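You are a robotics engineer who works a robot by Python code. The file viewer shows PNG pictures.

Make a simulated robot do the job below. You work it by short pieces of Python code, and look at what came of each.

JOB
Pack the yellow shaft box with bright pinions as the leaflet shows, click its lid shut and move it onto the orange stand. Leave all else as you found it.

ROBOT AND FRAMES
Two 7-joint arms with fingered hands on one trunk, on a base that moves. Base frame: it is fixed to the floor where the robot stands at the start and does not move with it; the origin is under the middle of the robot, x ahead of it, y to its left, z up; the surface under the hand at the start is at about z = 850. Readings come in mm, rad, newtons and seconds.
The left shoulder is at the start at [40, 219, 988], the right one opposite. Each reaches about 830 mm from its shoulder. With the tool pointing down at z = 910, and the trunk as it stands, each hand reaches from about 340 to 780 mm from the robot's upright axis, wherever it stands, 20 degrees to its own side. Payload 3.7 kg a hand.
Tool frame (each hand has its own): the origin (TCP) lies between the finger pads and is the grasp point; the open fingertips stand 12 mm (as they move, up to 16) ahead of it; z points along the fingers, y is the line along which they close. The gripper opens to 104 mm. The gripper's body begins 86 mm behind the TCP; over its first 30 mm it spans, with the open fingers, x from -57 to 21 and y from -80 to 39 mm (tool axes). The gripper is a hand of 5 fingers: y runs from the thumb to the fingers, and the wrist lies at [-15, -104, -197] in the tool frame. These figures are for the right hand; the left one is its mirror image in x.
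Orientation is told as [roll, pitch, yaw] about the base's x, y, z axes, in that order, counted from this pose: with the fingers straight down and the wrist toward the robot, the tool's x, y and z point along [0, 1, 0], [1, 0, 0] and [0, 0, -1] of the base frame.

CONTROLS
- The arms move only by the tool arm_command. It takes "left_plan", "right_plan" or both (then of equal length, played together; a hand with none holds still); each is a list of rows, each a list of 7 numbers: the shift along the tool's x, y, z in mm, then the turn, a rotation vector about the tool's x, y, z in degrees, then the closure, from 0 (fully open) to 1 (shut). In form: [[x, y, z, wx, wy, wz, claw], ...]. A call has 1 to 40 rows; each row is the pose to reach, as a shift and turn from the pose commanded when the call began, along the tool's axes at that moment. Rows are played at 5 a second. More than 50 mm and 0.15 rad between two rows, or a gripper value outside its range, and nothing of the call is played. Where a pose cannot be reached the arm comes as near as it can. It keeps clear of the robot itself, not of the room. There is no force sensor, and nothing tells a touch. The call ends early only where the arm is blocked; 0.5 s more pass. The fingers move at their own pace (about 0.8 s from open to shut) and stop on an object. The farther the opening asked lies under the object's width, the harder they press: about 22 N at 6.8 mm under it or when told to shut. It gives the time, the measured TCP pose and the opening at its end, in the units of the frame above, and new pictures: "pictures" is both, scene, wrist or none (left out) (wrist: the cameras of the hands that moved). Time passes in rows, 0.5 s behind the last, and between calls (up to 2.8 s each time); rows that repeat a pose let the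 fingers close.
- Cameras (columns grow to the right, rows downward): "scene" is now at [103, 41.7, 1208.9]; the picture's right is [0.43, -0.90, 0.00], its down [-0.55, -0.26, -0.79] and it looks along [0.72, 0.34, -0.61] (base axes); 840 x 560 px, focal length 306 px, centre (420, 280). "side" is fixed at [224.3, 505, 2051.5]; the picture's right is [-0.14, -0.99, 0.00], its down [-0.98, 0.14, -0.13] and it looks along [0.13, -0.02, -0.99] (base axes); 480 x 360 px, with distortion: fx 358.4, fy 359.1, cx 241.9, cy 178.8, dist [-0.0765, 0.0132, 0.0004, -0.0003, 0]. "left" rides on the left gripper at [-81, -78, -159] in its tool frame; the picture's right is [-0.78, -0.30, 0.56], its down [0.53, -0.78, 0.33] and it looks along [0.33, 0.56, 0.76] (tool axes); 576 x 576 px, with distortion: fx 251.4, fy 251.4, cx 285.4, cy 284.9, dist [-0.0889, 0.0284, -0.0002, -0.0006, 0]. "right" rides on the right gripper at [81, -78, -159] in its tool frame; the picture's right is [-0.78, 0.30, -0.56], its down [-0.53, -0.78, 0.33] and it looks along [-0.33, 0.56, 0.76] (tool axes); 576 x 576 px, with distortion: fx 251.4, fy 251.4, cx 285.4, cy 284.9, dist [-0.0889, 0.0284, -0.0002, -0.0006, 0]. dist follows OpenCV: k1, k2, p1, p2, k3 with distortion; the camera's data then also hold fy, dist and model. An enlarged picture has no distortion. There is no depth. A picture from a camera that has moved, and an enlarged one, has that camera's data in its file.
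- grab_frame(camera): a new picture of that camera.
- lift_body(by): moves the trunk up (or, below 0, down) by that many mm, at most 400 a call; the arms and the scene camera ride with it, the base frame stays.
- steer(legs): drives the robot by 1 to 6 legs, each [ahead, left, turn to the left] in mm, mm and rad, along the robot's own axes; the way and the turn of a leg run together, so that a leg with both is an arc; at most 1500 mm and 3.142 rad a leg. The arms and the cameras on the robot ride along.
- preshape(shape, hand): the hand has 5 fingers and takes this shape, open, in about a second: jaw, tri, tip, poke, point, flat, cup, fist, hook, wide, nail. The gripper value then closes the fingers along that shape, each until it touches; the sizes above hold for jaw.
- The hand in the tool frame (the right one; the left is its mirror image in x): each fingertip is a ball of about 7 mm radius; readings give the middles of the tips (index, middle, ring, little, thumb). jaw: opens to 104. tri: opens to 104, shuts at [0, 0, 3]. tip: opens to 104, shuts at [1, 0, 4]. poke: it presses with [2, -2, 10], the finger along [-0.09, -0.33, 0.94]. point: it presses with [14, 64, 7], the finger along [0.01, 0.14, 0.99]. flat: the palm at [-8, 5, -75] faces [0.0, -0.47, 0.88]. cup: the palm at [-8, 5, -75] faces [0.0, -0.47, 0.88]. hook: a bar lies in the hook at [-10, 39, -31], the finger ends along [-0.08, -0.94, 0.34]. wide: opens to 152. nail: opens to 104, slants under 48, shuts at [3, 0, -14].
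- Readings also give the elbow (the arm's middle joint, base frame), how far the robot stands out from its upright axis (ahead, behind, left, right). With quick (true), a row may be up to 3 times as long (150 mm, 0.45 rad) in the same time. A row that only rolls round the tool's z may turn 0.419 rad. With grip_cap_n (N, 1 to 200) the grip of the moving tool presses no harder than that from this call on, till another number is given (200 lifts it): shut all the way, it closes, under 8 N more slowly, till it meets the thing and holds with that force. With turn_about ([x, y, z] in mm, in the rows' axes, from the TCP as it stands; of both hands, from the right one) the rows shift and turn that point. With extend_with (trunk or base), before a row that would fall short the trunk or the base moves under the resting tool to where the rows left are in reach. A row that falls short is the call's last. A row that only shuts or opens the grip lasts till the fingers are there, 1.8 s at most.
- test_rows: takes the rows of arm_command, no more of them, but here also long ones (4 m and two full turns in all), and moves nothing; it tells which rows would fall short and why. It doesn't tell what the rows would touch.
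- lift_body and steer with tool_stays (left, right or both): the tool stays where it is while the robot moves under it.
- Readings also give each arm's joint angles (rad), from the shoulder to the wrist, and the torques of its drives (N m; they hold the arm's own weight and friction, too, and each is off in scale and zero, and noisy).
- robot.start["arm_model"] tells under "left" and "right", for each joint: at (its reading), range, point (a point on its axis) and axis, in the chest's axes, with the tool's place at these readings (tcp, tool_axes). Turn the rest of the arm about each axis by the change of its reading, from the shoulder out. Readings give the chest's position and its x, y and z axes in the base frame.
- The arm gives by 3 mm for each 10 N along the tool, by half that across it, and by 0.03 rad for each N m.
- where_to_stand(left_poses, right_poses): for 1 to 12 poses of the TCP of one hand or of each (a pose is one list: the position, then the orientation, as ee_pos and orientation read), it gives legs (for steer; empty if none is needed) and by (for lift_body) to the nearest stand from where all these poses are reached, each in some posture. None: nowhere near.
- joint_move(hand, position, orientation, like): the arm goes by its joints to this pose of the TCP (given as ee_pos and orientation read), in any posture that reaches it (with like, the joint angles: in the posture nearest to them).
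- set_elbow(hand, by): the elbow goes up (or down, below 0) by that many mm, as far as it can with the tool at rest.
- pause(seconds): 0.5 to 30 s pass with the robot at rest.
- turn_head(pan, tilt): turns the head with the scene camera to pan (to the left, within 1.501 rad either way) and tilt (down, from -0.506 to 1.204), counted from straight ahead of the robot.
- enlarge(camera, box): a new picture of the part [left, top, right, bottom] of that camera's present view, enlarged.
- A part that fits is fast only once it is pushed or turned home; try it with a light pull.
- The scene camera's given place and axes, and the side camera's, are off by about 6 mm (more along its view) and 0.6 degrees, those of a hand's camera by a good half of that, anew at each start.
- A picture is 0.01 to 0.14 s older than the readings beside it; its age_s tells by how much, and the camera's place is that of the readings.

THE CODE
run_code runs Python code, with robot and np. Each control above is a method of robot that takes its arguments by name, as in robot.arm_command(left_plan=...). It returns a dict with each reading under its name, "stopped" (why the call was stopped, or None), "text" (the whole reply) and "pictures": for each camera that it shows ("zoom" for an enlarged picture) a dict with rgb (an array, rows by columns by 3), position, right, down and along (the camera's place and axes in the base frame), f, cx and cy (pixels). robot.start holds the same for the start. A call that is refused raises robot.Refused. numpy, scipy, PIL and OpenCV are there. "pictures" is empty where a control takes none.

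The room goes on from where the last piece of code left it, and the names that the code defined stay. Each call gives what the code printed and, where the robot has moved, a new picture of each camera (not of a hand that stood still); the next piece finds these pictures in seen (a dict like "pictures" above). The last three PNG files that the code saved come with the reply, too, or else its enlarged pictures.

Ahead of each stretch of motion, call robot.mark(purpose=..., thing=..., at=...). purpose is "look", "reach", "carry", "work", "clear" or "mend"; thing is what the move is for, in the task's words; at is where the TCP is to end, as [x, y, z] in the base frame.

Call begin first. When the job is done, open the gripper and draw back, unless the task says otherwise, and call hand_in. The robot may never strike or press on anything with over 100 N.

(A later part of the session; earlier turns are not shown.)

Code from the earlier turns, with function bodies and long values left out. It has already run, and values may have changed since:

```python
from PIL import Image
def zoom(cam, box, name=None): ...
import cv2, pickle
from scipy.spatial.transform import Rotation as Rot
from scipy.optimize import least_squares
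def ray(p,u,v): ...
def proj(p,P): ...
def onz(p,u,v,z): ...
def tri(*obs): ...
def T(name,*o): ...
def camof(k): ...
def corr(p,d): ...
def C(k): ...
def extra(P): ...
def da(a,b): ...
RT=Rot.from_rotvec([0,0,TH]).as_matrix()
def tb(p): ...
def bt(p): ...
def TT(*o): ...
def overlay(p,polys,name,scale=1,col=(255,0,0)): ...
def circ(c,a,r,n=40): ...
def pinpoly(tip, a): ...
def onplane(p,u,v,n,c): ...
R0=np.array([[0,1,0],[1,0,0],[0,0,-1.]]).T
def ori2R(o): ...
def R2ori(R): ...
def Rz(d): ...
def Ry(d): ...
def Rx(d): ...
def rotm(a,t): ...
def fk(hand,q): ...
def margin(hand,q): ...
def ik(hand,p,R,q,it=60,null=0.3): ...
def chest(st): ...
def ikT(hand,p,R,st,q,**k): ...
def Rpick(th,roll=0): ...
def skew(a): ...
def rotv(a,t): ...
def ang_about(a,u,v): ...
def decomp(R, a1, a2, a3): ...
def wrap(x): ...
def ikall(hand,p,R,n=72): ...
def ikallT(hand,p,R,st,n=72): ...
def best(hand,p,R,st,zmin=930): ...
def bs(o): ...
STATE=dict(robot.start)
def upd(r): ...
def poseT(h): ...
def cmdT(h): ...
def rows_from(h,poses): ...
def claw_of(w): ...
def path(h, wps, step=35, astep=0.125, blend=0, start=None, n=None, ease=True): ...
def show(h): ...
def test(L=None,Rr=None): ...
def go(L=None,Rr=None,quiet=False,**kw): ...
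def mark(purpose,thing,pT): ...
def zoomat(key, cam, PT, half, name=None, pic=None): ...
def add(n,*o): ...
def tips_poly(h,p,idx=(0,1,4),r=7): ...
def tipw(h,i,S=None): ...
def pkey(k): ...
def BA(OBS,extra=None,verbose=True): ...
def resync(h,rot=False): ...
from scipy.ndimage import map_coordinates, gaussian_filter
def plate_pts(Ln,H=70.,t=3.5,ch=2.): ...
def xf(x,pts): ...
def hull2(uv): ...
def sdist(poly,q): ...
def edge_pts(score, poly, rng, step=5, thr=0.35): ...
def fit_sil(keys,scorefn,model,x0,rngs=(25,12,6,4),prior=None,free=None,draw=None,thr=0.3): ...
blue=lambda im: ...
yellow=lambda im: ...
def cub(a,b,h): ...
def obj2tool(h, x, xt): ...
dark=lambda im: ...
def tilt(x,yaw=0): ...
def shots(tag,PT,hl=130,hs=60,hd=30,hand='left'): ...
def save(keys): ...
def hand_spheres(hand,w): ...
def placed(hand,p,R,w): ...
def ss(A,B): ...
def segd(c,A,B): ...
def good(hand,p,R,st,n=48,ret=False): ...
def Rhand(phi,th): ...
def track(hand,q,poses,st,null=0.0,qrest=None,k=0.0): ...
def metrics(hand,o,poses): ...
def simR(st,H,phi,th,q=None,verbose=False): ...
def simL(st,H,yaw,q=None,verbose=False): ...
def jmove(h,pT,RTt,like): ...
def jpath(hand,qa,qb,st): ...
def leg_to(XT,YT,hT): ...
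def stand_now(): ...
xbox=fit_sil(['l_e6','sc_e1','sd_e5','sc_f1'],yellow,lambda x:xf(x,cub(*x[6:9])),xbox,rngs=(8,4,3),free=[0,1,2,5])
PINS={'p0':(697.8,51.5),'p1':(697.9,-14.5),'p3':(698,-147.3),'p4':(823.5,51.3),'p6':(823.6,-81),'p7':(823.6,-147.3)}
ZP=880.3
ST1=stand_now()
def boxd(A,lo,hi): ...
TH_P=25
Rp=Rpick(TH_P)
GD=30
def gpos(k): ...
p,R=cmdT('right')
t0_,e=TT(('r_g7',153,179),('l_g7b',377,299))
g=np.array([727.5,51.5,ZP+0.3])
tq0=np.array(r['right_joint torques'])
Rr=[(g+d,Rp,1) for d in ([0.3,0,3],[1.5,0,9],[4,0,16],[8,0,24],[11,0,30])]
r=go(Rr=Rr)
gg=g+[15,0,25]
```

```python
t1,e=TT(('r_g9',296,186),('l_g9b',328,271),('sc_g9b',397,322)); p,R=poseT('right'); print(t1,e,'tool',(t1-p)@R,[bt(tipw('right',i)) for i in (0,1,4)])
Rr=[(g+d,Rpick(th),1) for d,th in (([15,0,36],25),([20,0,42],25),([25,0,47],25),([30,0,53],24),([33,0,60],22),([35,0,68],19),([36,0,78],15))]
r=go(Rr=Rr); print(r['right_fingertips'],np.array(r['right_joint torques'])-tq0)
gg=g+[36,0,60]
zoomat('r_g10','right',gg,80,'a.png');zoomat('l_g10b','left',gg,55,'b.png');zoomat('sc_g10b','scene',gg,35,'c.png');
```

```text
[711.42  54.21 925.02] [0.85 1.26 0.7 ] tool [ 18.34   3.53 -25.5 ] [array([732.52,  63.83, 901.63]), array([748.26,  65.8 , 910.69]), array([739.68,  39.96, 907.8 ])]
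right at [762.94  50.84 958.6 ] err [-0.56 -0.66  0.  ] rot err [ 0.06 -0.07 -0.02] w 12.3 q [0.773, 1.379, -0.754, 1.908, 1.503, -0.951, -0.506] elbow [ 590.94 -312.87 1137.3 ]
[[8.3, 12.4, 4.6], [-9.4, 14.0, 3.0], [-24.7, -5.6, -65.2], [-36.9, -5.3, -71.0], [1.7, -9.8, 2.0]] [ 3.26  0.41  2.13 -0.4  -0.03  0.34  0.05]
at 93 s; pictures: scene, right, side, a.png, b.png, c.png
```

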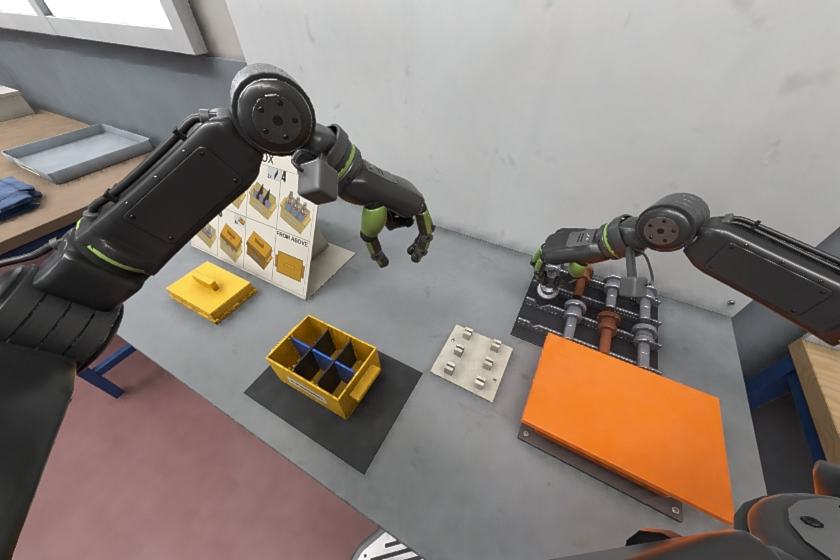

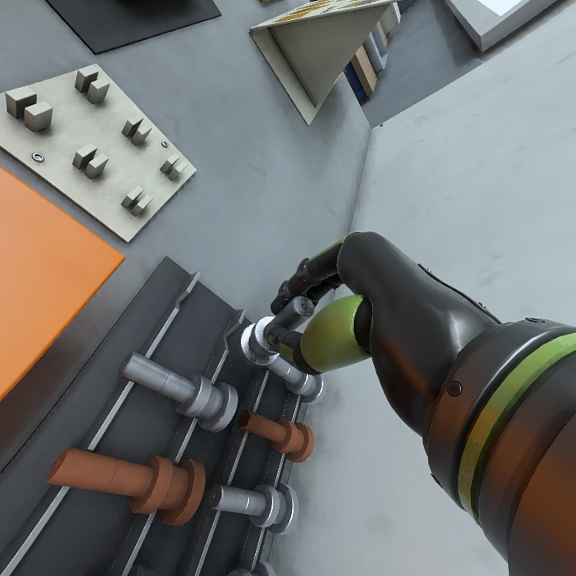

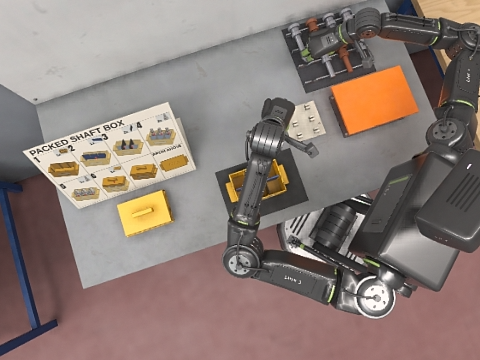

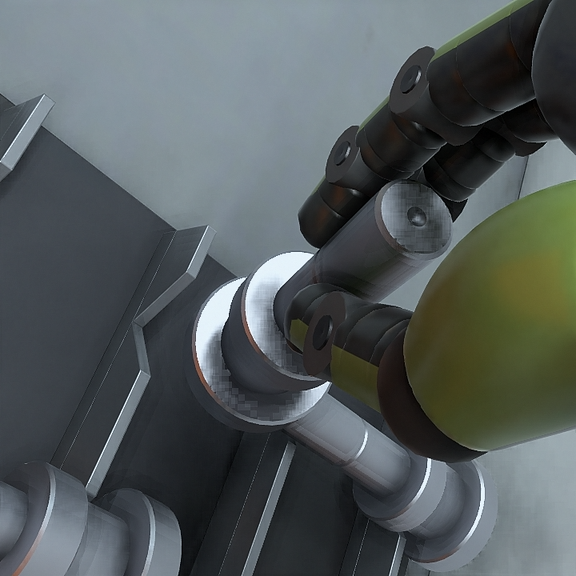

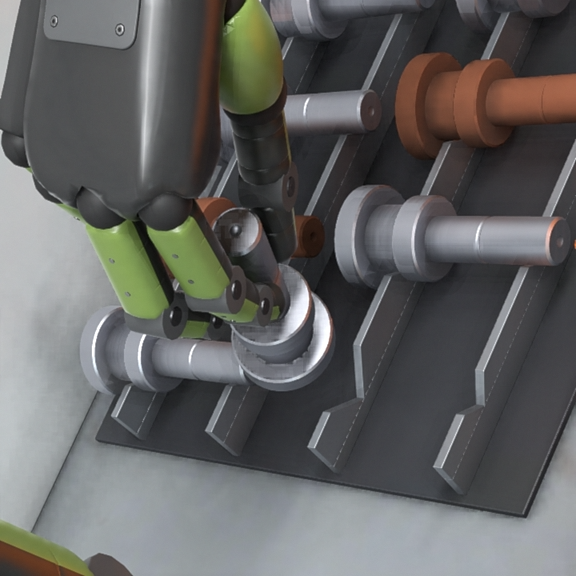

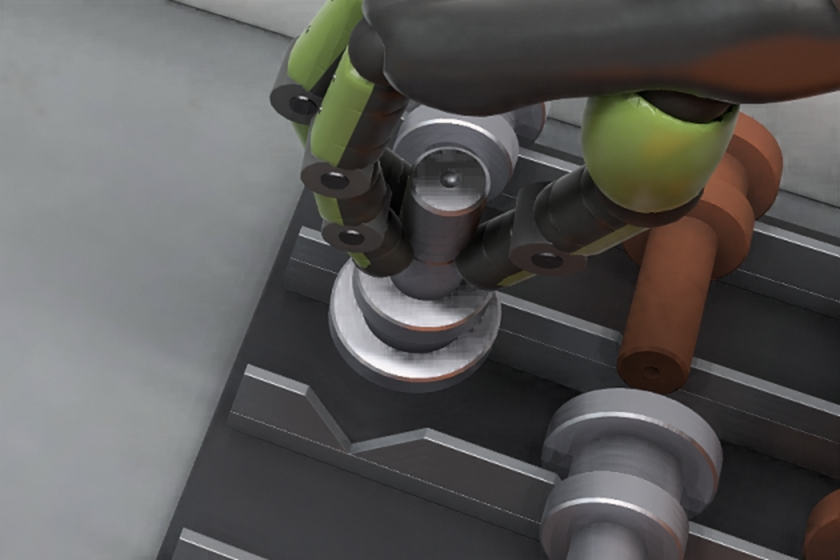

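```python
t1,e=TT(('r_g10',416,215),('l_g10b',236,230),('sc_g10b',451,179)); print(t1,e)
h1,e=TT(('r_g10',268,345),('l_g10b',283,337),('sc_g10b',414,305)); print(h1,e,np.linalg.norm(t1-h1))
PROF=[(0.5,8.6),(60.3,16.9),(69.7,16.9),(87.3,21.1),(96.7,21.1)]
def axis_of(x): return Rot.from_rotvec(np.radians([x[3],x[4],0])).apply([0,0,1.])
def pin_edges(c,x):
    a=axis_of(x); out=[]; cam=bt(c['position'])
    for j,(s,r) in enumerate(PROF):
        ce=x[:3]-a*s; pts=circ(ce,a,r,73)[:-1]; rad=(pts-ce)/r; tg=np.cross(a,rad); v=cam-pts
        facing=(rad*v).sum(1)>0; top=(v@a)>0
        vis=(top|facing) if j in (0,1,3) else (~top|facing)
        out.append((j,np.where(vis)[0]))
    return out
def pin_pts(x,j,idx):
    a=axis_of(x); s,r=PROF[j]; ce=x[:3]-a*s; u=np.cross(a,[1,0,0]);u/=np.linalg.norm(u);v=np.cross(a,u); t=idx*2*np.pi/72
    return ce+r*(np.outer(np.cos(t),u)+np.outer(np.sin(t),v)), -np.outer(np.sin(t),u)+np.outer(np.cos(t),v)
def occluded(c,pts,x,S):
    cam=bt(c['position']); d=pts-cam; Ln=np.linalg.norm(d,axis=1); d=d/Ln[:,None]
    w=S[None,:,:3]-cam; t=(w*d[:,None]).sum(-1); dist=np.linalg.norm(w-t[...,None]*d[:,None],axis=-1)
    occ=((dist<S[None,:,3]+1.5)&(t<Ln[:,None])&(t>45)).any(1)
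    a=axis_of(x)
    for k in np.arange(2,110,1.5):
        q=pts-d*k-x[:3]; s=-(q@a); rr=np.linalg.norm(q+s[:,None]*a,axis=1)
        rad=np.where(s<0,0,np.where(s<60,9,np.where(s<70,17,np.where(s<87,13,np.where(s<97,21.2,0)))))
        occ|=rr<rad-0.6
    return occ
def fit_pin(keys,x0,hand='right',rngs=(12,7,4,3),draw=None,prior=(6,6,6,8,8),extra_occ=None):
    cams=[C(k) for k in keys]; G=[gaussian_filter(c['rgb'].astype(float),(1,1,0)) for c in cams]; x=np.array(x0,float)
    p,R=poseT(hand); S=placed(hand,p,R,12)[:-4]
    for rng in rngs:
        M=[]
        for ci,(c,g_) in enumerate(zip(cams,G)):
            Hh,Ww=g_.shape[:2]
            for j in range(len(PROF)):
                idx=np.arange(0,72,3 if j==0 else 1); pts,tg=pin_pts(x,j,idx); ok=~occluded(c,pts,x,S)
                if extra_occ: ok&=~extra_occ(c,pts)
                uv=proj(c,tb(pts)); tt=proj(c,tb(pts+tg*0.1))-uv; n=np.c_[tt[:,1],-tt[:,0]]; n/=np.linalg.norm(n,axis=1)[:,None]+1e-9
                s=np.arange(-rng,rng+.01,.5)
                for i in np.where(ok)[0]:
                    q=uv[i]+s[:,None]*n[i]
                    if q.min()<2 or q[:,0].max()>Ww-3 or q[:,1].max()>Hh-3: continue
                    v=np.stack([map_coordinates(g_[...,ch],[q[:,1],q[:,0]],order=1) for ch in range(3)],1)
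                    gr=np.linalg.norm(v[3:]-v[:-3],axis=1); k=(gr*np.exp(-0.5*(s[1:-2]/rng)**2)).argmax()
                    if gr[k]>10 and 0<k<len(gr)-1: M.append((ci,j,idx[i],*(q[k+1]+q[k+2])/2,*n[i]))
        M=np.array(M); grp={(ci,j):M[(M[:,0]==ci)&(M[:,1]==j)] for ci in range(len(cams)) for j in range(len(PROF))}
        def res(x): return np.concatenate([((proj(cams[ci],tb(pin_pts(x,j,m[:,2])[0]))-m[:,3:5])*m[:,5:7]).sum(1) for (ci,j),m in grp.items() if len(m)]+[(x-x0)/np.array(prior)])
        x=least_squares(res,x,loss='cauchy',f_scale=max(rng/4,1.2)).x
    a=axis_of(x); print('pin tip',x[:3],'tilt',x[3:],'base',x[:3]-97*a,'n',len(M),'med',np.median(np.abs(res(x))).round(2),'| tool: tip',(x[:3]-p)@R,'axis',a@R)
    if draw:
        for ci,(c,nm) in enumerate(zip(cams,draw)):
            im=c['rgb'].copy()
            for j in range(len(PROF)):
                pts,_=pin_pts(x,j,np.arange(0,72,1.)); 
                for q in proj(c,tb(pts[~occluded(c,pts,x,S)])): cv2.circle(im,tuple(np.round(q*16).astype(int)),14,(255,0,0),-1,cv2.LINE_AA,4)
            Image.fromarray(im).save(nm)
    return x
def x_from(tip,a): a=a/np.linalg.norm(a); return np.r_[tip,np.degrees(-np.arcsin(a[1])),np.degrees(np.arcsin(a[0]))]
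xp=fit_pin(['r_g10','l_g10b','sc_g10b'],x_from(t1,t1-h1),draw=['a.png','b.png','c.png'])
```

```text
[751.24  55.75 985.97] [0.2  0.68 0.65]
[789.8   50.25 907.3 ] [0.49 0.29 0.6 ] 87.77785092359103
pin tip [750.62  56.19 986.64] tilt [ -4.34 -26.85] base [794.39  49.12 900.36] n 334 med 0.6 | tool: tip [  4.61   5.38 -30.27] axis [ 0.2   0.07 -0.98]
at 93 s; pictures: a.png, b.png, c.png
```

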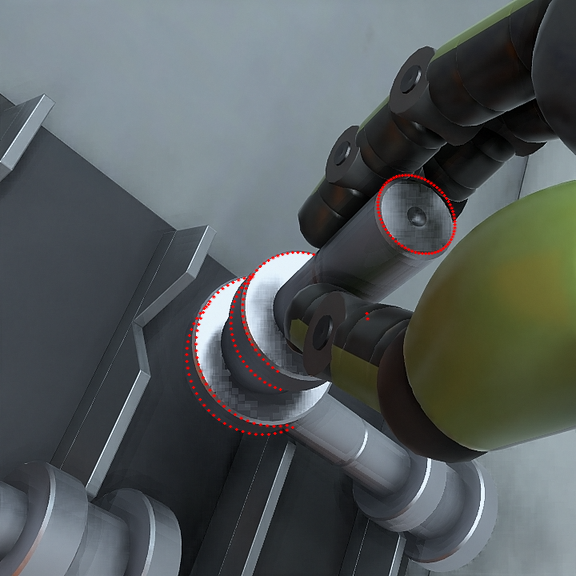

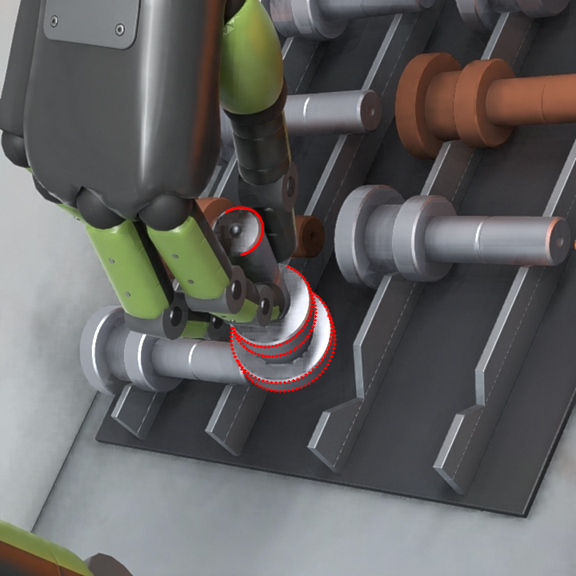

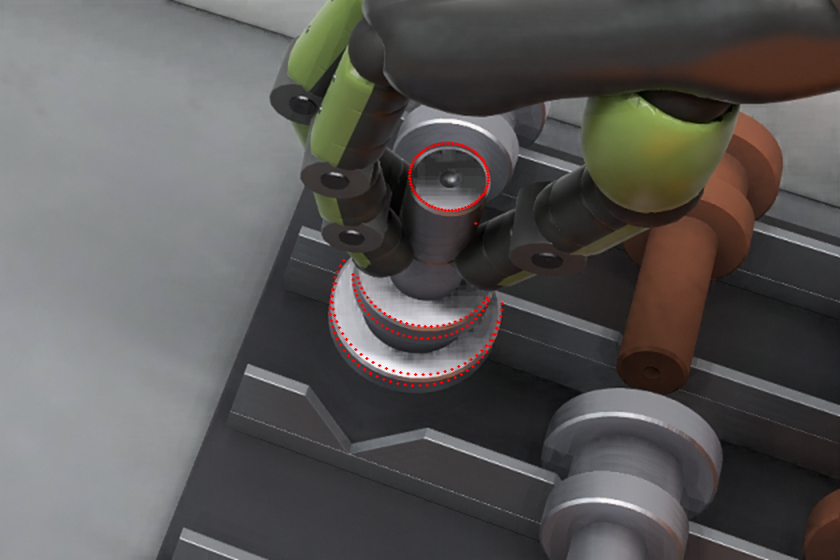

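```python
p,R=poseT('right')
for n,o in [('thumb IP',[('r_g10',323,331),('l_g10b',290,186),('sc_g10b',546,260)]),('index DIP',[('r_g10',344,152),('l_g10b',266,306),('sc_g10b',351,236)]),('index PIP',[('r_g10',412,78),('l_g10b',236,290),('sc_g10b',335,180)]),('mid PIP',[('l_g10b',177,315),('sc_g10b',299,104)]),('index MCP',[('l_g10b',165,210),('sc_g10b',372,52)]),('thumb bulge',[('l_g10b',245,60),('sc_g10b',658,145),('r_g10',520,330)]),('index ball',[('r_g10',325,222),('sc_g10b',385,250)]),('thumb ball',[('r_g10',318,315),('sc_g10b',488,258),('l_g10b',278,240)])]:
    X,e=TT(*o); print(n,(X-p)@R,e)
```

```text
thumb IP [  9.71 -21.44 -18.26] [0.09 0.9  0.88]
index DIP [ 16.03  20.8  -10.85] [0.31 0.3  0.61]
index PIP [ 17.83  29.01 -34.59] [0.17 0.66 0.77]
mid PIP [  0.13  42.51 -34.21] [0.57 0.57]
index MCP [ 12.14  31.   -79.09] [1. 1.]
thumb bulge [  7.73 -30.   -70.81] [0.43 0.92 0.75]
index ball [ 7.6  11.97  4.08] [0.21 0.21]
thumb ball [  2.68 -10.65   0.05] [0.3  0.48 0.76]
at 93 s; pictures: none, as the robot has not moved
```

```python
def grip_spheres(do=0.):
    def seg(a,b,ra,rb,n): return [(*(np.array(a)*(1-t)+np.array(b)*t),ra*(1-t)+rb*t) for t in np.linspace(0,1,n)]
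    def hub(c,hw,r): return [(c[0]+s*(hw-r*0.6),c[1],c[2],r) for s in (-1,1)]
    S=seg((8.3,12.4+do,4.5),(8.3,21+do,-11),7,7,4)+hub((8.3,21+do,-11),8,6.5)+seg((8.3,21+do,-11),(9,29+do*.7,-35),7.5,8,4)+hub((9,29+do*.7,-35),9,8)+seg((9,29+do*.7,-35),(12,29,-79),9,11,4)
    S+=seg((-9.2,14+do,3.5),(-9,26+do,-11),7,7,4)+hub((-9,26+do,-11),8,6.5)+seg((-9,26+do,-11),(-9,42+do*.7,-34),7.5,8,4)+hub((-9,42+do*.7,-34),9,8)+seg((-9,42+do*.7,-34),(-10,30,-79),9,11,4)
    S+=seg((1.5,-10-do,2),(0,-21.4-do,-18),8,8.5,4)+hub((0,-21.4-do,-18),9.5,8)+seg((0,-21.4-do,-18),(0,-36-do*.6,-44),9,11,4)+seg((2,-36,-58),(0,-32,-80),18,20,2)
    S+=[(-25,-6,-64,8),(-25,3,-42,10),(-27,25,-39,10),(-28,22,-72,12),(-37,-5,-70,8),(-38,0,-49,10),(-43,18,-45,10),(-45,15,-75,12)]
    return np.array(S,float)
BX,BY,RIM,DIVT,FLOOR=431.2,360.5,933.,926.3,856.2
CELL={(r_,c_):np.array([BX+sx*25.5,BY+sy*50.6]) for r_,sx in (('B',1),('F',-1)) for c_,sy in (('L',1),('M',0),('R',-1))}
def obstacles(A,filled):
    d=[boxd(A,[BX-52,BY+s*76.5-1.5,853],[BX+52,BY+s*76.5+1.5,RIM]) for s in (-1,1)]+[boxd(A,[BX+s*50.7-1.5,BY-78,853],[BX+s*50.7+1.5,BY+78,RIM]) for s in (-1,1)]
    d+=[boxd(A,[BX-1.6,BY-75,853],[BX+1.6,BY+75,DIVT])]+[boxd(A,[BX-50,BY+s*25.3-1.6,853],[BX+50,BY+s*25.3+1.6,DIVT]) for s in (-1,1)]
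    d+=[boxd(A,[BX+a*46-3.5,BY+s*25.3-5,853],[BX+a*46+3.5,BY+s*25.3+5,930]) for s in (-1,1) for a in (-1,1)]+[boxd(A,[BX-5,BY+s*72-3.5,853],[BX+5,BY+s*72+3.5,930]) for s in (-1,1)]
    for f in filled:
        rr=np.linalg.norm(A[:,:2]-CELL[f],axis=1)-9-2.5; d.append((np.hypot(np.maximum(rr,0),np.maximum(A[:,2]-953.5,0))-A[:,3]).min())
    return min(d)
def tool_for(cell,yaw,tipT,axT,ztip):
    # tool pose that stands the pinion (tip, axis in tool frame) upright over the cell
    axT=np.array(axT)/np.linalg.norm(axT); k=np.cross(axT,[0,0,-1.]); R=Rz(yaw)@R0@Rot.from_rotvec(k/max(np.linalg.norm(k),1e-9)*np.arccos(-axT[2])).as_matrix()
    return np.r_[CELL[cell],ztip]-R@tipT,R
def min_drop(cell,yaw,tipT,axT,filled,cl=1.0):
    for d in np.arange(0,30,1.):
        p,R=tool_for(cell,yaw,tipT,axT,FLOOR+97+d); ok=True
        for do in (0,3.5):
            A=grip_spheres(do); A[:,:3]=A[:,:3]@R.T+p
            if obstacles(A,filled)<cl: ok=False
        if ok: return d
    return 99
YW=(45,60,75,90,105,120,135,150,165,180)
print(YW)
for order in (['BL','BM','BR','FL','FM','FR'],['BR','BM','BL','FR','FM','FL']):
    filled=[]
    for cname in order:
        cell=tuple(cname); print(cname,[int(min_drop(cell,y,[0,4.5,-28],[0,0.05,-1],filled)) for y in YW],[round(float(good('right',np.r_[CELL[cell],980],Rz(y)@R0,ST1)),1) for y in YW]); filled.append(cell)
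p,R=poseT('right'); tipT=(xp[:3]-p)@R; axT=axis_of(xp)@R
for cname in ('BL','BM','BR'): print(cname,[int(min_drop(tuple(cname),y,tipT,axT,[])) for y in YW])
```

```text
(45, 60, 75, 90, 105, 120, 135, 150, 165, 180)
BL [15, 11, 10, 11, 13, 15, 14, 11, 15, 17] [0.1, 0.3, 0.4, 0.5, 0.5, 0.5, 0.4, 0.2, -0.2, -0.6]
BM [15, 11, 8, 10, 13, 9, 9, 11, 15, 17] [0.3, 0.5, 0.6, 0.7, 0.7, 0.7, 0.6, 0.3, 0.0, -0.3]
BR [15, 11, 13, 15, 15, 12, 8, 11, 15, 17] [0.5, 0.4, 0.4, 0.5, 0.5, 0.6, 0.6, 0.4, 0.1, -0.1]
FL [10, 11, 10, 11, 13, 15, 14, 12, 12, 13] [-0.0, 0.1, 0.2, 0.3, 0.4, 0.4, 0.3, 0.2, -0.0, -0.5]
FM [8, 8, 8, 10, 13, 9, 11, 12, 12, 13] [0.1, 0.3, 0.4, 0.5, 0.6, 0.6, 0.5, 0.4, 0.2, -0.2]
FR [8, 11, 13, 15, 15, 12, 11, 12, 12, 13] [0.3, 0.4, 0.4, 0.4, 0.5, 0.5, 0.6, 0.5, 0.3, 0.0]
BR [15, 11, 13, 15, 15, 12, 8, 11, 15, 17] [0.5, 0.4, 0.4, 0.5, 0.5, 0.6, 0.6, 0.4, 0.1, -0.1]
BM [15, 11, 10, 13, 10, 9, 9, 11, 15, 17] [0.3, 0.5, 0.6, 0.7, 0.7, 0.7, 0.6, 0.3, 0.0, -0.3]
BL [15, 11, 10, 13, 13, 15, 14, 11, 15, 17] [0.1, 0.3, 0.4, 0.5, 0.5, 0.5, 0.4, 0.2, -0.2, -0.6]
FR [8, 11, 13, 15, 15, 12, 11, 12, 12, 13] [0.3, 0.4, 0.4, 0.4, 0.5, 0.5, 0.6, 0.5, 0.3, 0.0]
FM [8, 8, 10, 13, 10, 9, 11, 12, 12, 13] [0.1, 0.3, 0.4, 0.5, 0.6, 0.6, 0.5, 0.4, 0.2, -0.2]
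FL [10, 11, 10, 13, 13, 15, 14, 12, 12, 13] [-0.0, 0.1, 0.2, 0.3, 0.4, 0.4, 0.3, 0.2, -0.0, -0.5]
BL [16, 14, 11, 15, 17, 17, 15, 14, 16, 19]
BM [16, 11, 12, 12, 13, 12, 12, 14, 16, 19]
BR [16, 13, 15, 18, 19, 17, 11, 14, 16, 19]
at 93 s; pictures: none, as the robot has not moved
```

```python
YAW={'BL':75,'BM':75,'BR':135,'FL':75,'FM':75,'FR':60}
cell=('B','L')
pt,Rt=tool_for(cell,75,tipT,axT,RIM+7+97); print(pt)
p,R=cmdT('right')
Rr=path('right',[(p+[-10,15,60],Rpick(8),1,22),(pt+[12,-15,28],Rt,1,36),(pt,Rt,1,12)],blend=1.0)
LW=np.array([400,575,1050.]); RLW=Rz(-65)@R0
L=path('left',[(LW,RLW,claw_of(40))],n=len(Rr)-5); L+=[L[-1]]*5
print(len(Rr))
o=track('left',STATE['left_joint angles'],L,ST1,0.12); print(metrics('left',o,L),o[-1][0],o[-1][2][3])
o=track('right',STATE['right_joint angles'],Rr,ST1,0.12); print(metrics('right',o,Rr),o[-1][0],o[-1][2][3])
print([round(ss(placed('left',a[0],a[1],40),placed('right',b[0],b[1],12))) for a,b in zip(L,Rr)])
test(L,Rr);
```

```text
[ 454.24  408.55 1006.11]
19
[  0.19 -60.27 239.13   0.     1.43   0.14] [ 1.56  0.75 -1.29  0.99  2.08 -1.78 -1.47] [ 124.88  526.46 1184.45]
[  0.49  29.6  181.44   0.     1.     0.14] [ 1.27  0.2  -1.19  1.75  0.91 -1.3   0.89] [ 610.08   37.56 1091.57]
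[225, 225, 231, 236, 236, 234, 233, 232, 231, 230, 225, 211, 189, 159, 128, 108, 101, 96, 95]
every row is in reach
left fingertips at the last pose, as now bent (base frame): [[291.0, 617.0, 1045.0], [305.0, 627.0, 1045.0], [301.0, 660.0, 1104.0], [309.0, 668.0, 1111.0], [272.0, 659.0, 1046.0]]
right fingertips at the last pose, as now bent (base frame): [[362.0, 500.0, 1005.0], [379.0, 499.0, 1002.0], [407.0, 473.0, 1064.0], [420.0, 472.0, 1067.0], [367.0, 476.0, 1004.0]]
at 93 s; pictures: scene, side
```

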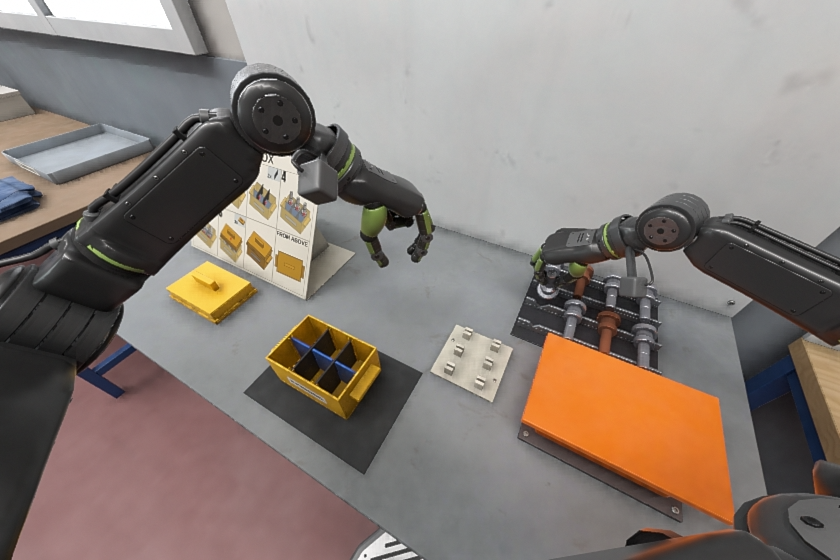

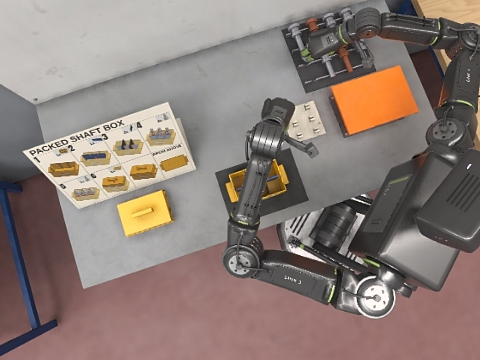

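```python
def campic(hand,p,R):
    sx=-1 if hand=='left' else 1; R=RT@R
    return dict(position=tb(p)+R@[81*sx,-78,-159],right=R@[-0.777,0.30*sx,-0.556*sx],down=R@[-0.535*sx,-0.777,0.331],along=R@[-0.333*sx,0.556,0.762],f=251.4,cx=285.4,cy=284.9,dist=[-0.0889,0.0284,0,0,0])
for pos in [(360,530,1030),(330,520,1010),(380,550,1010),(340,560,1030)]:
    for yaw in (-25,-40,-55):
        Rl=Rz(yaw)@R0; L=path('left',[(np.array(pos,float),Rl,0.6)],n=14); o=track('left',STATE['left_joint angles'],L,ST1,0.12)
        cp=campic('left',np.array(pos,float),Rl)
        print(pos,yaw,metrics('left',o,L)[:2],'clear',round(ss(placed('left',np.array(pos),Rl,40),placed('right',pt+[-50,0,20],Rt,12))),proj(cp,tb([np.r_[CELL[c],950] for c in (('B','L'),('B','R'),('F','L'),('F','R'))])).round().tolist())
```

```text
(360, 530, 1030) -25 [ 0.58 21.88] clear 54 [[332.0, 219.0], [379.0, 153.0], [365.0, 234.0], [417.0, 160.0]]
(360, 530, 1030) -40 [0.53 2.33] clear 50 [[304.0, 231.0], [333.0, 166.0], [337.0, 236.0], [367.0, 165.0]]
(360, 530, 1030) -55 [  0.38 -22.75] clear 47 [[280.0, 247.0], [294.0, 186.0], [312.0, 244.0], [325.0, 178.0]]
(330, 520, 1010) -25 [ 0.58 22.48] clear 59 [[303.0, 210.0], [350.0, 144.0], [333.0, 223.0], [385.0, 150.0]]
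(330, 520, 1010) -40 [0.58 3.41] clear 57 [[275.0, 227.0], [305.0, 163.0], [306.0, 232.0], [337.0, 161.0]]
(330, 520, 1010) -55 [  0.43 -21.02] clear 52 [[252.0, 249.0], [269.0, 188.0], [282.0, 246.0], [297.0, 180.0]]
(380, 550, 1010) -25 [ 0.58 19.02] clear 73 [[348.0, 201.0], [399.0, 128.0], [386.0, 214.0], [444.0, 133.0]]
(380, 550, 1010) -40 [ 0.54 -2.59] clear 67 [[315.0, 210.0], [345.0, 142.0], [353.0, 213.0], [384.0, 138.0]]
(380, 550, 1010) -55 [  0.38 -29.68] clear 63 [[286.0, 225.0], [301.0, 163.0], [322.0, 219.0], [334.0, 152.0]]
(340, 560, 1030) -25 [ 0.58 15.67] clear 89 [[334.0, 195.0], [379.0, 132.0], [366.0, 206.0], [416.0, 136.0]]
(340, 560, 1030) -40 [ 0.48 -6.62] clear 85 [[301.0, 210.0], [328.0, 150.0], [332.0, 213.0], [361.0, 147.0]]
(340, 560, 1030) -55 [  0.33 -33.46] clear 82 [[273.0, 230.0], [287.0, 173.0], [303.0, 225.0], [315.0, 165.0]]
at 93 s; pictures: none, as the robot has not moved
```

```python
LW=np.array([390,560,1030.]); RLW=Rz(-25)@R0
L=path('left',[(LW,RLW,claw_of(40))],n=len(Rr)-6); L+=[L[-1]]*6
mark('carry','first bright pinion',pt-[0,0,70])
r=go(L,Rr); print(r['right_fingertips'])
def pshots(tag,PT):
    zoomat('r_'+tag,'right',PT,85); zoomat('l_'+tag,'left',PT,62); zoomat('sc_'+tag,'scene',PT,45); return ['r_'+tag,'l_'+tag,'sc_'+tag]
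def pin_guess(tipT,axT):
    p,R=poseT('right'); return x_from(p+R@tipT,R@axT)
ks=pshots('h1',np.r_[CELL[cell],965])
xp=fit_pin(ks,pin_guess(tipT,axT),draw=['a.png','b.png','c.png'])
```

```text
left at [ 390.42  560.37 1029.9 ] err [ 0.42  0.37 -0.1 ] rot err [-0.    0.   -0.24] w 39.0 q [1.204, 0.948, -0.848, 1.524, 1.717, -1.454, -0.637] elbow [  43.69  527.35 1121.  ]
right at [ 454.28  408.41 1006.  ] err [ 0.04 -0.14 -0.11] rot err [ 0.18 -0.26 -0.01] w 13.1 q [1.201, 0.201, -1.107, 1.777, 0.866, -1.36, 0.836] elbow [ 601.22   36.69 1069.6 ]
[[9.4, 10.9, 2.6], [-9.4, 14.0, 3.0], [-24.7, -5.6, -65.2], [-36.9, -5.3, -71.0], [-0.3, -9.4, 1.6]]
pin tip [ 456.7   410.24 1036.2 ] tilt [ 2.21 -0.91] base [458.25 413.99 939.29] n 366 med 0.79 | tool: tip [  4.22   4.76 -29.68] axis [ 0.21  0.04 -0.98]
at 98 s; pictures: scene, right, left, side, a.png, b.png, c.png
```

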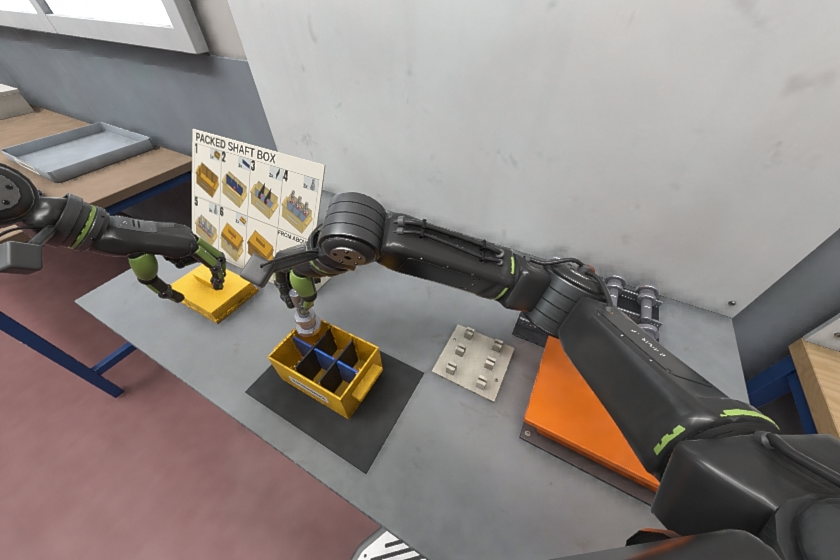

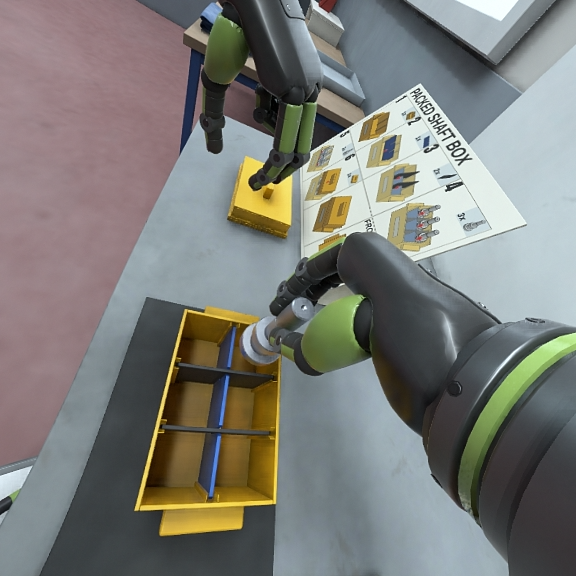

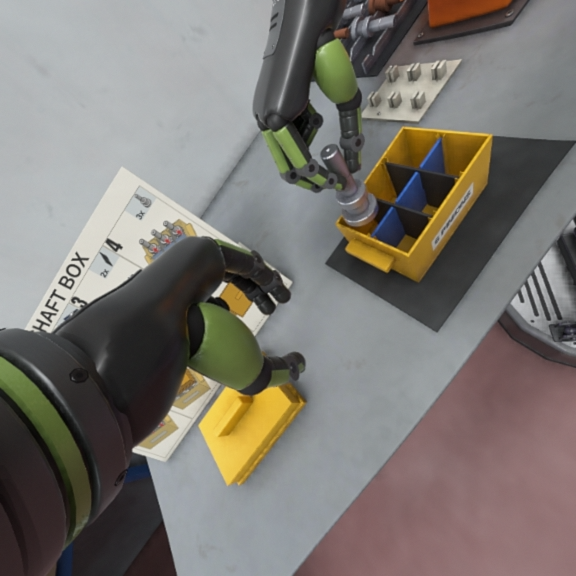

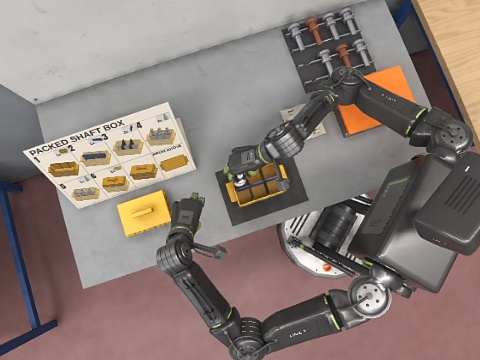

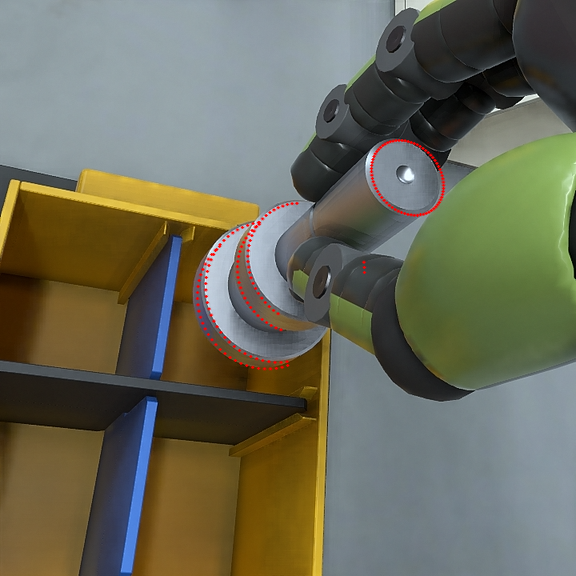

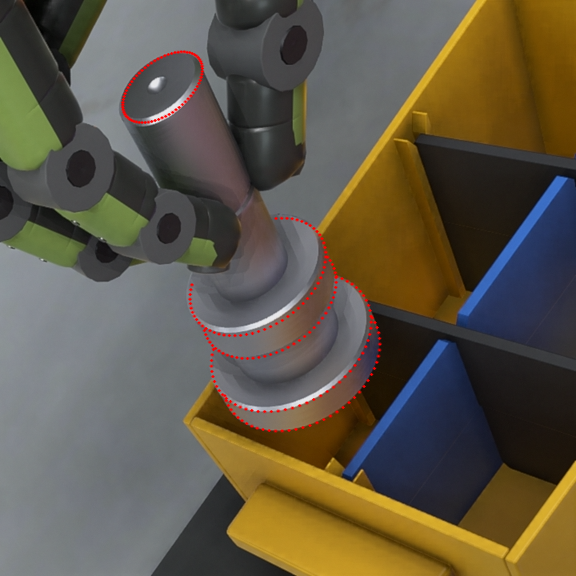

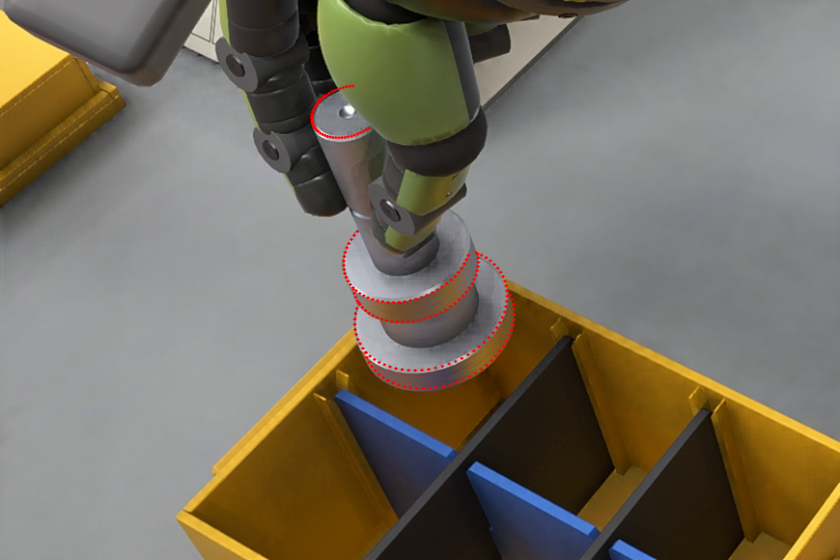

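```python
def boxfit(tag,x0=None):
    zoomat('r_'+tag,'right',(BX,BY,915),125); zoomat('l_'+tag,'left',(BX,BY,905),90); zoomat('sc_'+tag,'scene',(BX,BY,900),62)
    return fit_sil(['r_'+tag,'l_'+tag,'sc_'+tag],yellow,lambda x:xf(x,cub(*x[6:9])),xbox if x0 is None else x0,rngs=(8,4,3),free=[0,1,5])
xb_=boxfit('hb1')
def pin_target(xp,cell,ztip,off=(0,0)):
    # command that stands the measured pinion upright over the cell
    p,R=poseT('right');pc,Rc=cmdT('right'); a=axis_of(xp); k=np.cross(a,[0,0,1.]); dR=Rot.from_rotvec(k).as_matrix()
    return np.r_[CELL[cell]+off,ztip]+dR@(p-xp[:3])+(pc-p), dR@Rc
p,R=poseT('right'); tipT=(xp[:3]-p)@R; axT=axis_of(xp)@R
d=min_drop(cell,75,tipT,axT,[]); print('drop',d)
p1,R1=pin_target(xp,cell,RIM+4+97,off=xb_[:2]-[BX,BY])
zend=FLOOR+97+d-(RIM+4+97)
Rr=path('right',[(p1,R1,1,8)],n=2)+[(p1-[0,0,z],R1,1) for z in (3,8,14)]
Rr+=path('right',[(p1+[0,0,zend],R1,1,11)],start=Rr[-1],ease=False)
r=go(Rr=Rr); print(r['right_fingertips'],r['right_joint torques'])
ks=pshots('h2',np.r_[CELL[cell],935]); save(ks)
```

```text
fit [431.1  360.87 932.91   0.     0.     0.03 104.13 155.52  80.05] n [100, 80, 192] med [0.41, 0.33, 0.62]
drop 11.0
right at [454.57 408.36 935.8 ] err [ 0.92 -0.26  1.55] rot err [ 0.26 -0.29 -0.04] w 13.2 q [1.08, 0.211, -1.171, 1.73, 0.787, -1.264, 0.808] elbow [ 587.75   25.82 1041.4 ]
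[[9.4, 10.9, 2.6], [-9.4, 14.0, 3.0], [-24.7, -5.6, -65.2], [-36.9, -5.3, -71.0], [0.7, -12.1, 2.7]] [14.49, -1.54, 6.67, 3.98, -0.5, 1.05, 0.03]
at 101 s; pictures: scene, right, side, a.png, b.png, c.png
```

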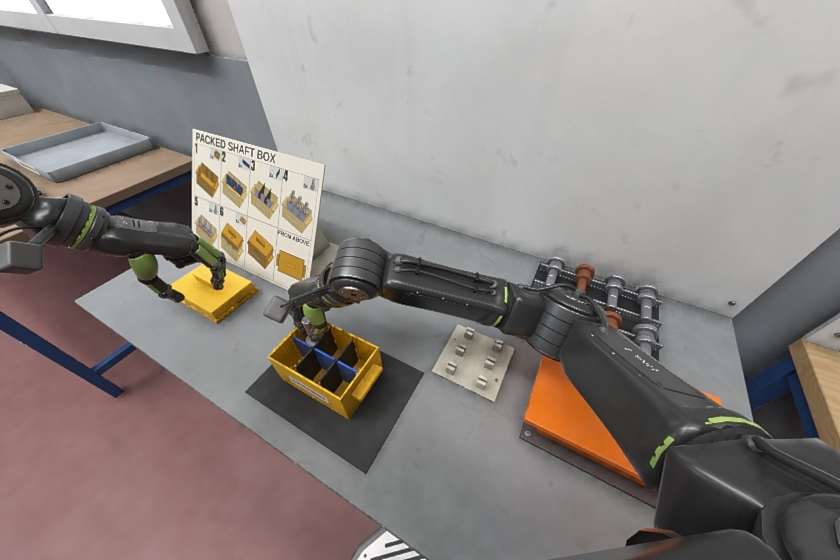

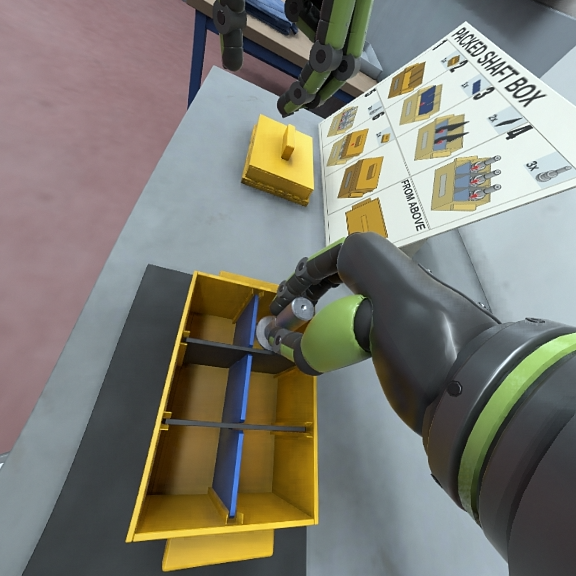

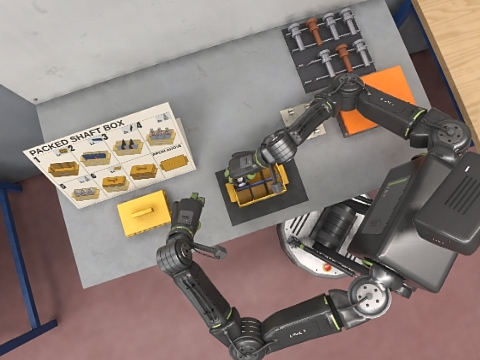

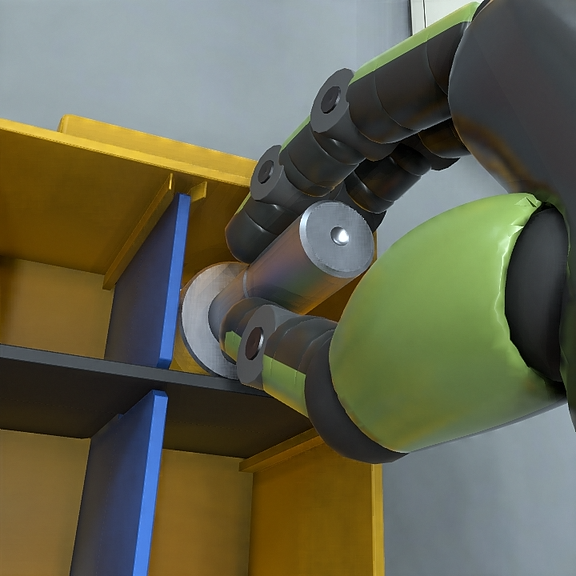

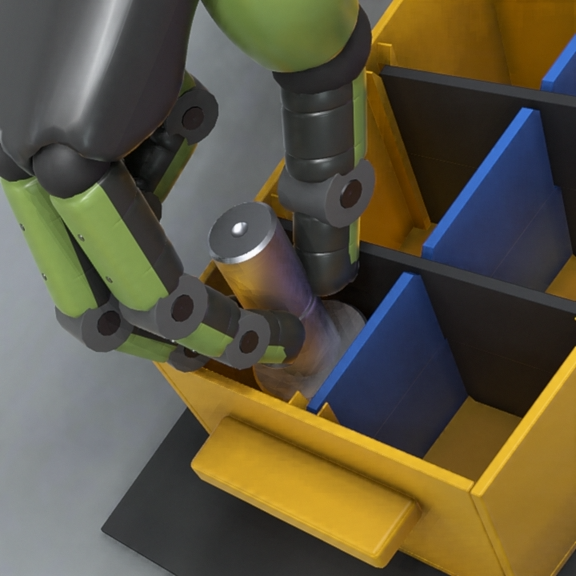

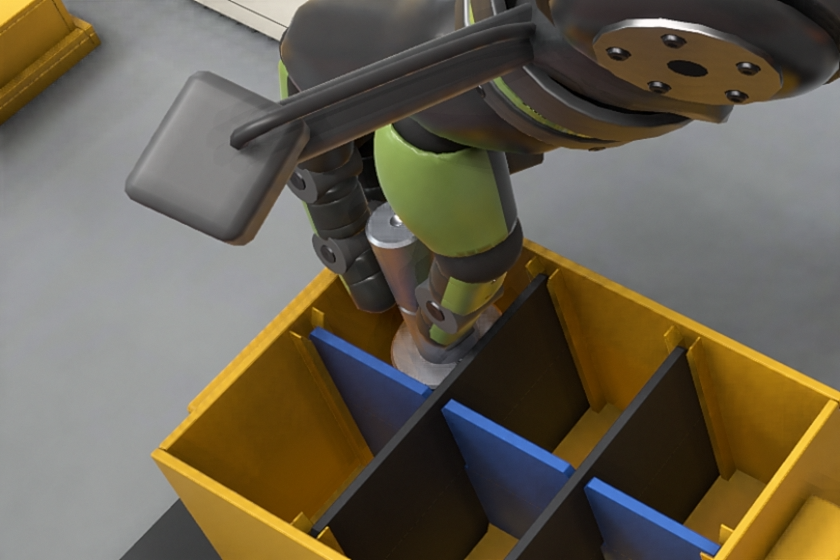

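```python
p,R=cmdT('right')
r=go(Rr=[(p-[0,0,1.5],R,1),(p-[0,0,2.5],R,1),(p-[0,0,2.5],R,1)],grip_cap_n=2); print(r['right_fingertips'],r['right_joint torques'],r['time_s'])
ks=pshots('h3',np.r_[CELL[cell],935]); save(ks[:2])
xq=fit_pin(ks,np.r_[CELL[cell],958,0,0],rngs=(20,12,6,3))
```

```text
right at [455.09 407.34 934.8 ] err [ 1.43 -1.28  3.05] rot err [ 0.41 -0.39 -0.16] w 14.0 q [1.077, 0.213, -1.173, 1.73, 0.78, -1.258, 0.81] elbow [ 590.25   22.9  1038.2 ]
[[8.2, 13.3, 2.9], [-9.4, 14.0, 3.0], [-25.0, -4.6, -63.9], [-36.3, -5.4, -69.6], [1.0, -13.8, 3.5]] [13.18, -1.98, 5.12, 2.61, 0.0, 0.37, -0.03] 101.6
pin tip [453.14 407.83 956.57] tilt [ 0.93 -3.73] base [459.45 409.41 859.78] n 133 med 0.87 | tool: tip [  6.44   0.83 -20.87] axis [ 0.26  0.01 -0.96]
at 102 s; pictures: scene, side, a.png, b.png
```

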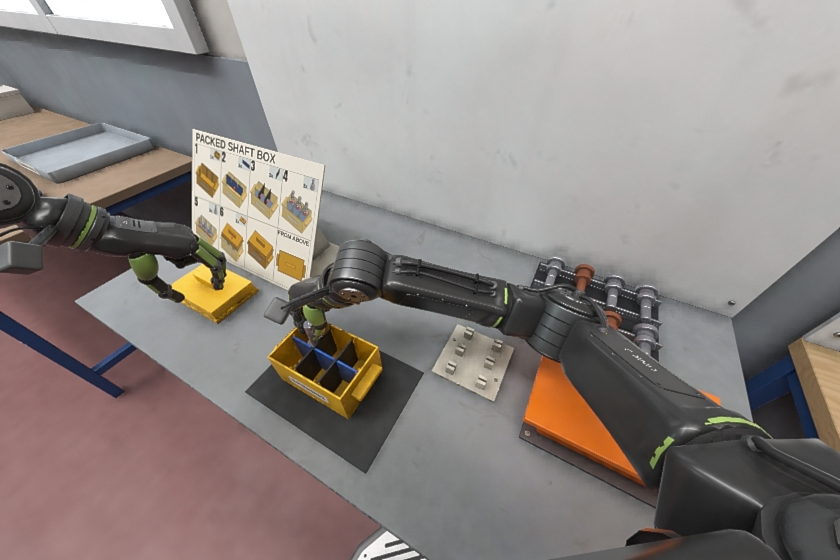

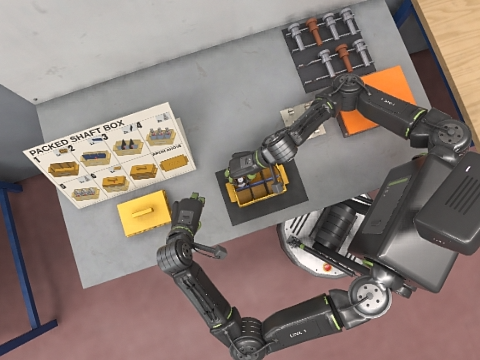

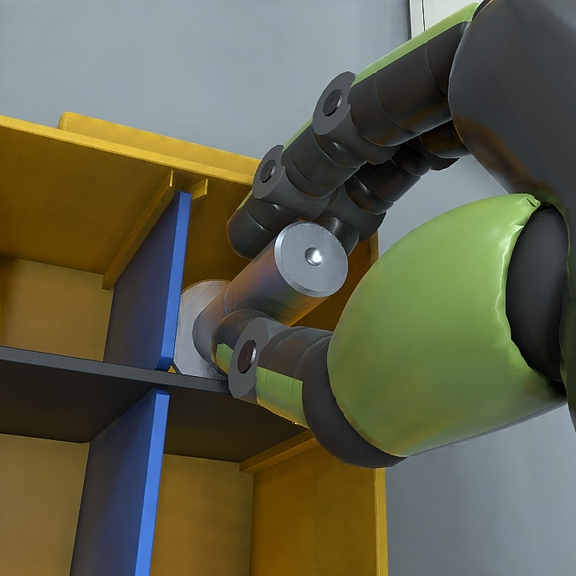

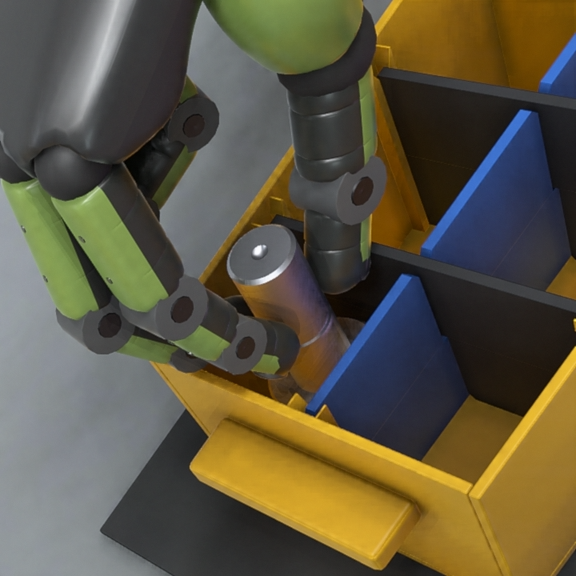

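```python
NAME={'p0':'first','p1':'second','p3':'third','p4':'fourth','p6':'fifth','p7':'sixth'}
GD=29.3
def gpos(k): return np.array([PINS[k][0]+GD,PINS[k][1],ZP+0.3])
def release(what):
    p,R=cmdT('right'); mark('clear',what,p+[0,0,40])
    Rr=[(p+[0,0,3],R,claw_of(20)),(p+[0,0,8],R,claw_of(27)),(p+[0,0,20],R,claw_of(31)),(p+[0,0,38],R,claw_of(32))]
    return go(Rr=Rr,quiet=True,grip_cap_n=200)
def approach(k):
    g=gpos(k); p,R=cmdT('right'); mark('reach',NAME[k]+' bright pinion',g)
    Rr=path('right',[(p+[6,-8,22],R,claw_of(32),24),(g+[-18,12,100],Rp,None,42),(g+[0,0,40],Rp,claw_of(31),28),(g,Rp,claw_of(30),14)],blend=0.9)
    o=track('right',STATE['right_joint angles'],Rr,ST1,0.12); m=metrics('right',o,Rr)
    cl=min(boxd(placed('right',a[0],a[1],31),[480,-221,850],[649.5,28.5,939.5]) for a in Rr); print('rows',len(Rr),m,'stand',round(cl,1))
    assert m[0]>0.1 and m[3]<1 and cl>8
    return go(Rr=Rr)
release('first bright pinion')
r=approach('p1'); print(r['right_fingertips'])
zoomat('l_i1','left',(BX,BY,925),75,'a.png'); zoomat('sc_i1','scene',gpos('p1'),45,'b.png'); zoomat('sd_i1','side',(BX,BY,925),28,'c.png');
```

```text
rows 19 [  0.17  34.07 152.66   0.     0.43   0.17] stand 21.5
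right at [726.53 -16.23 881.8 ] err [-0.67 -1.73  1.2 ] rot err [ 0.23  0.31 -0.25] w 30.1 q [0.709, 1.665, -1.178, 2.121, 1.096, -0.393, -0.278] elbow [ 545.91 -365.87 1194.  ]
[[7.4, 21.6, 3.6], [-8.6, 22.3, 3.9], [-24.8, -6.4, -56.2], [-36.0, -8.1, -62.5], [0.3, -22.5, 3.6]]
at 107 s; pictures: scene, right, side, a.png, b.png, c.png
```

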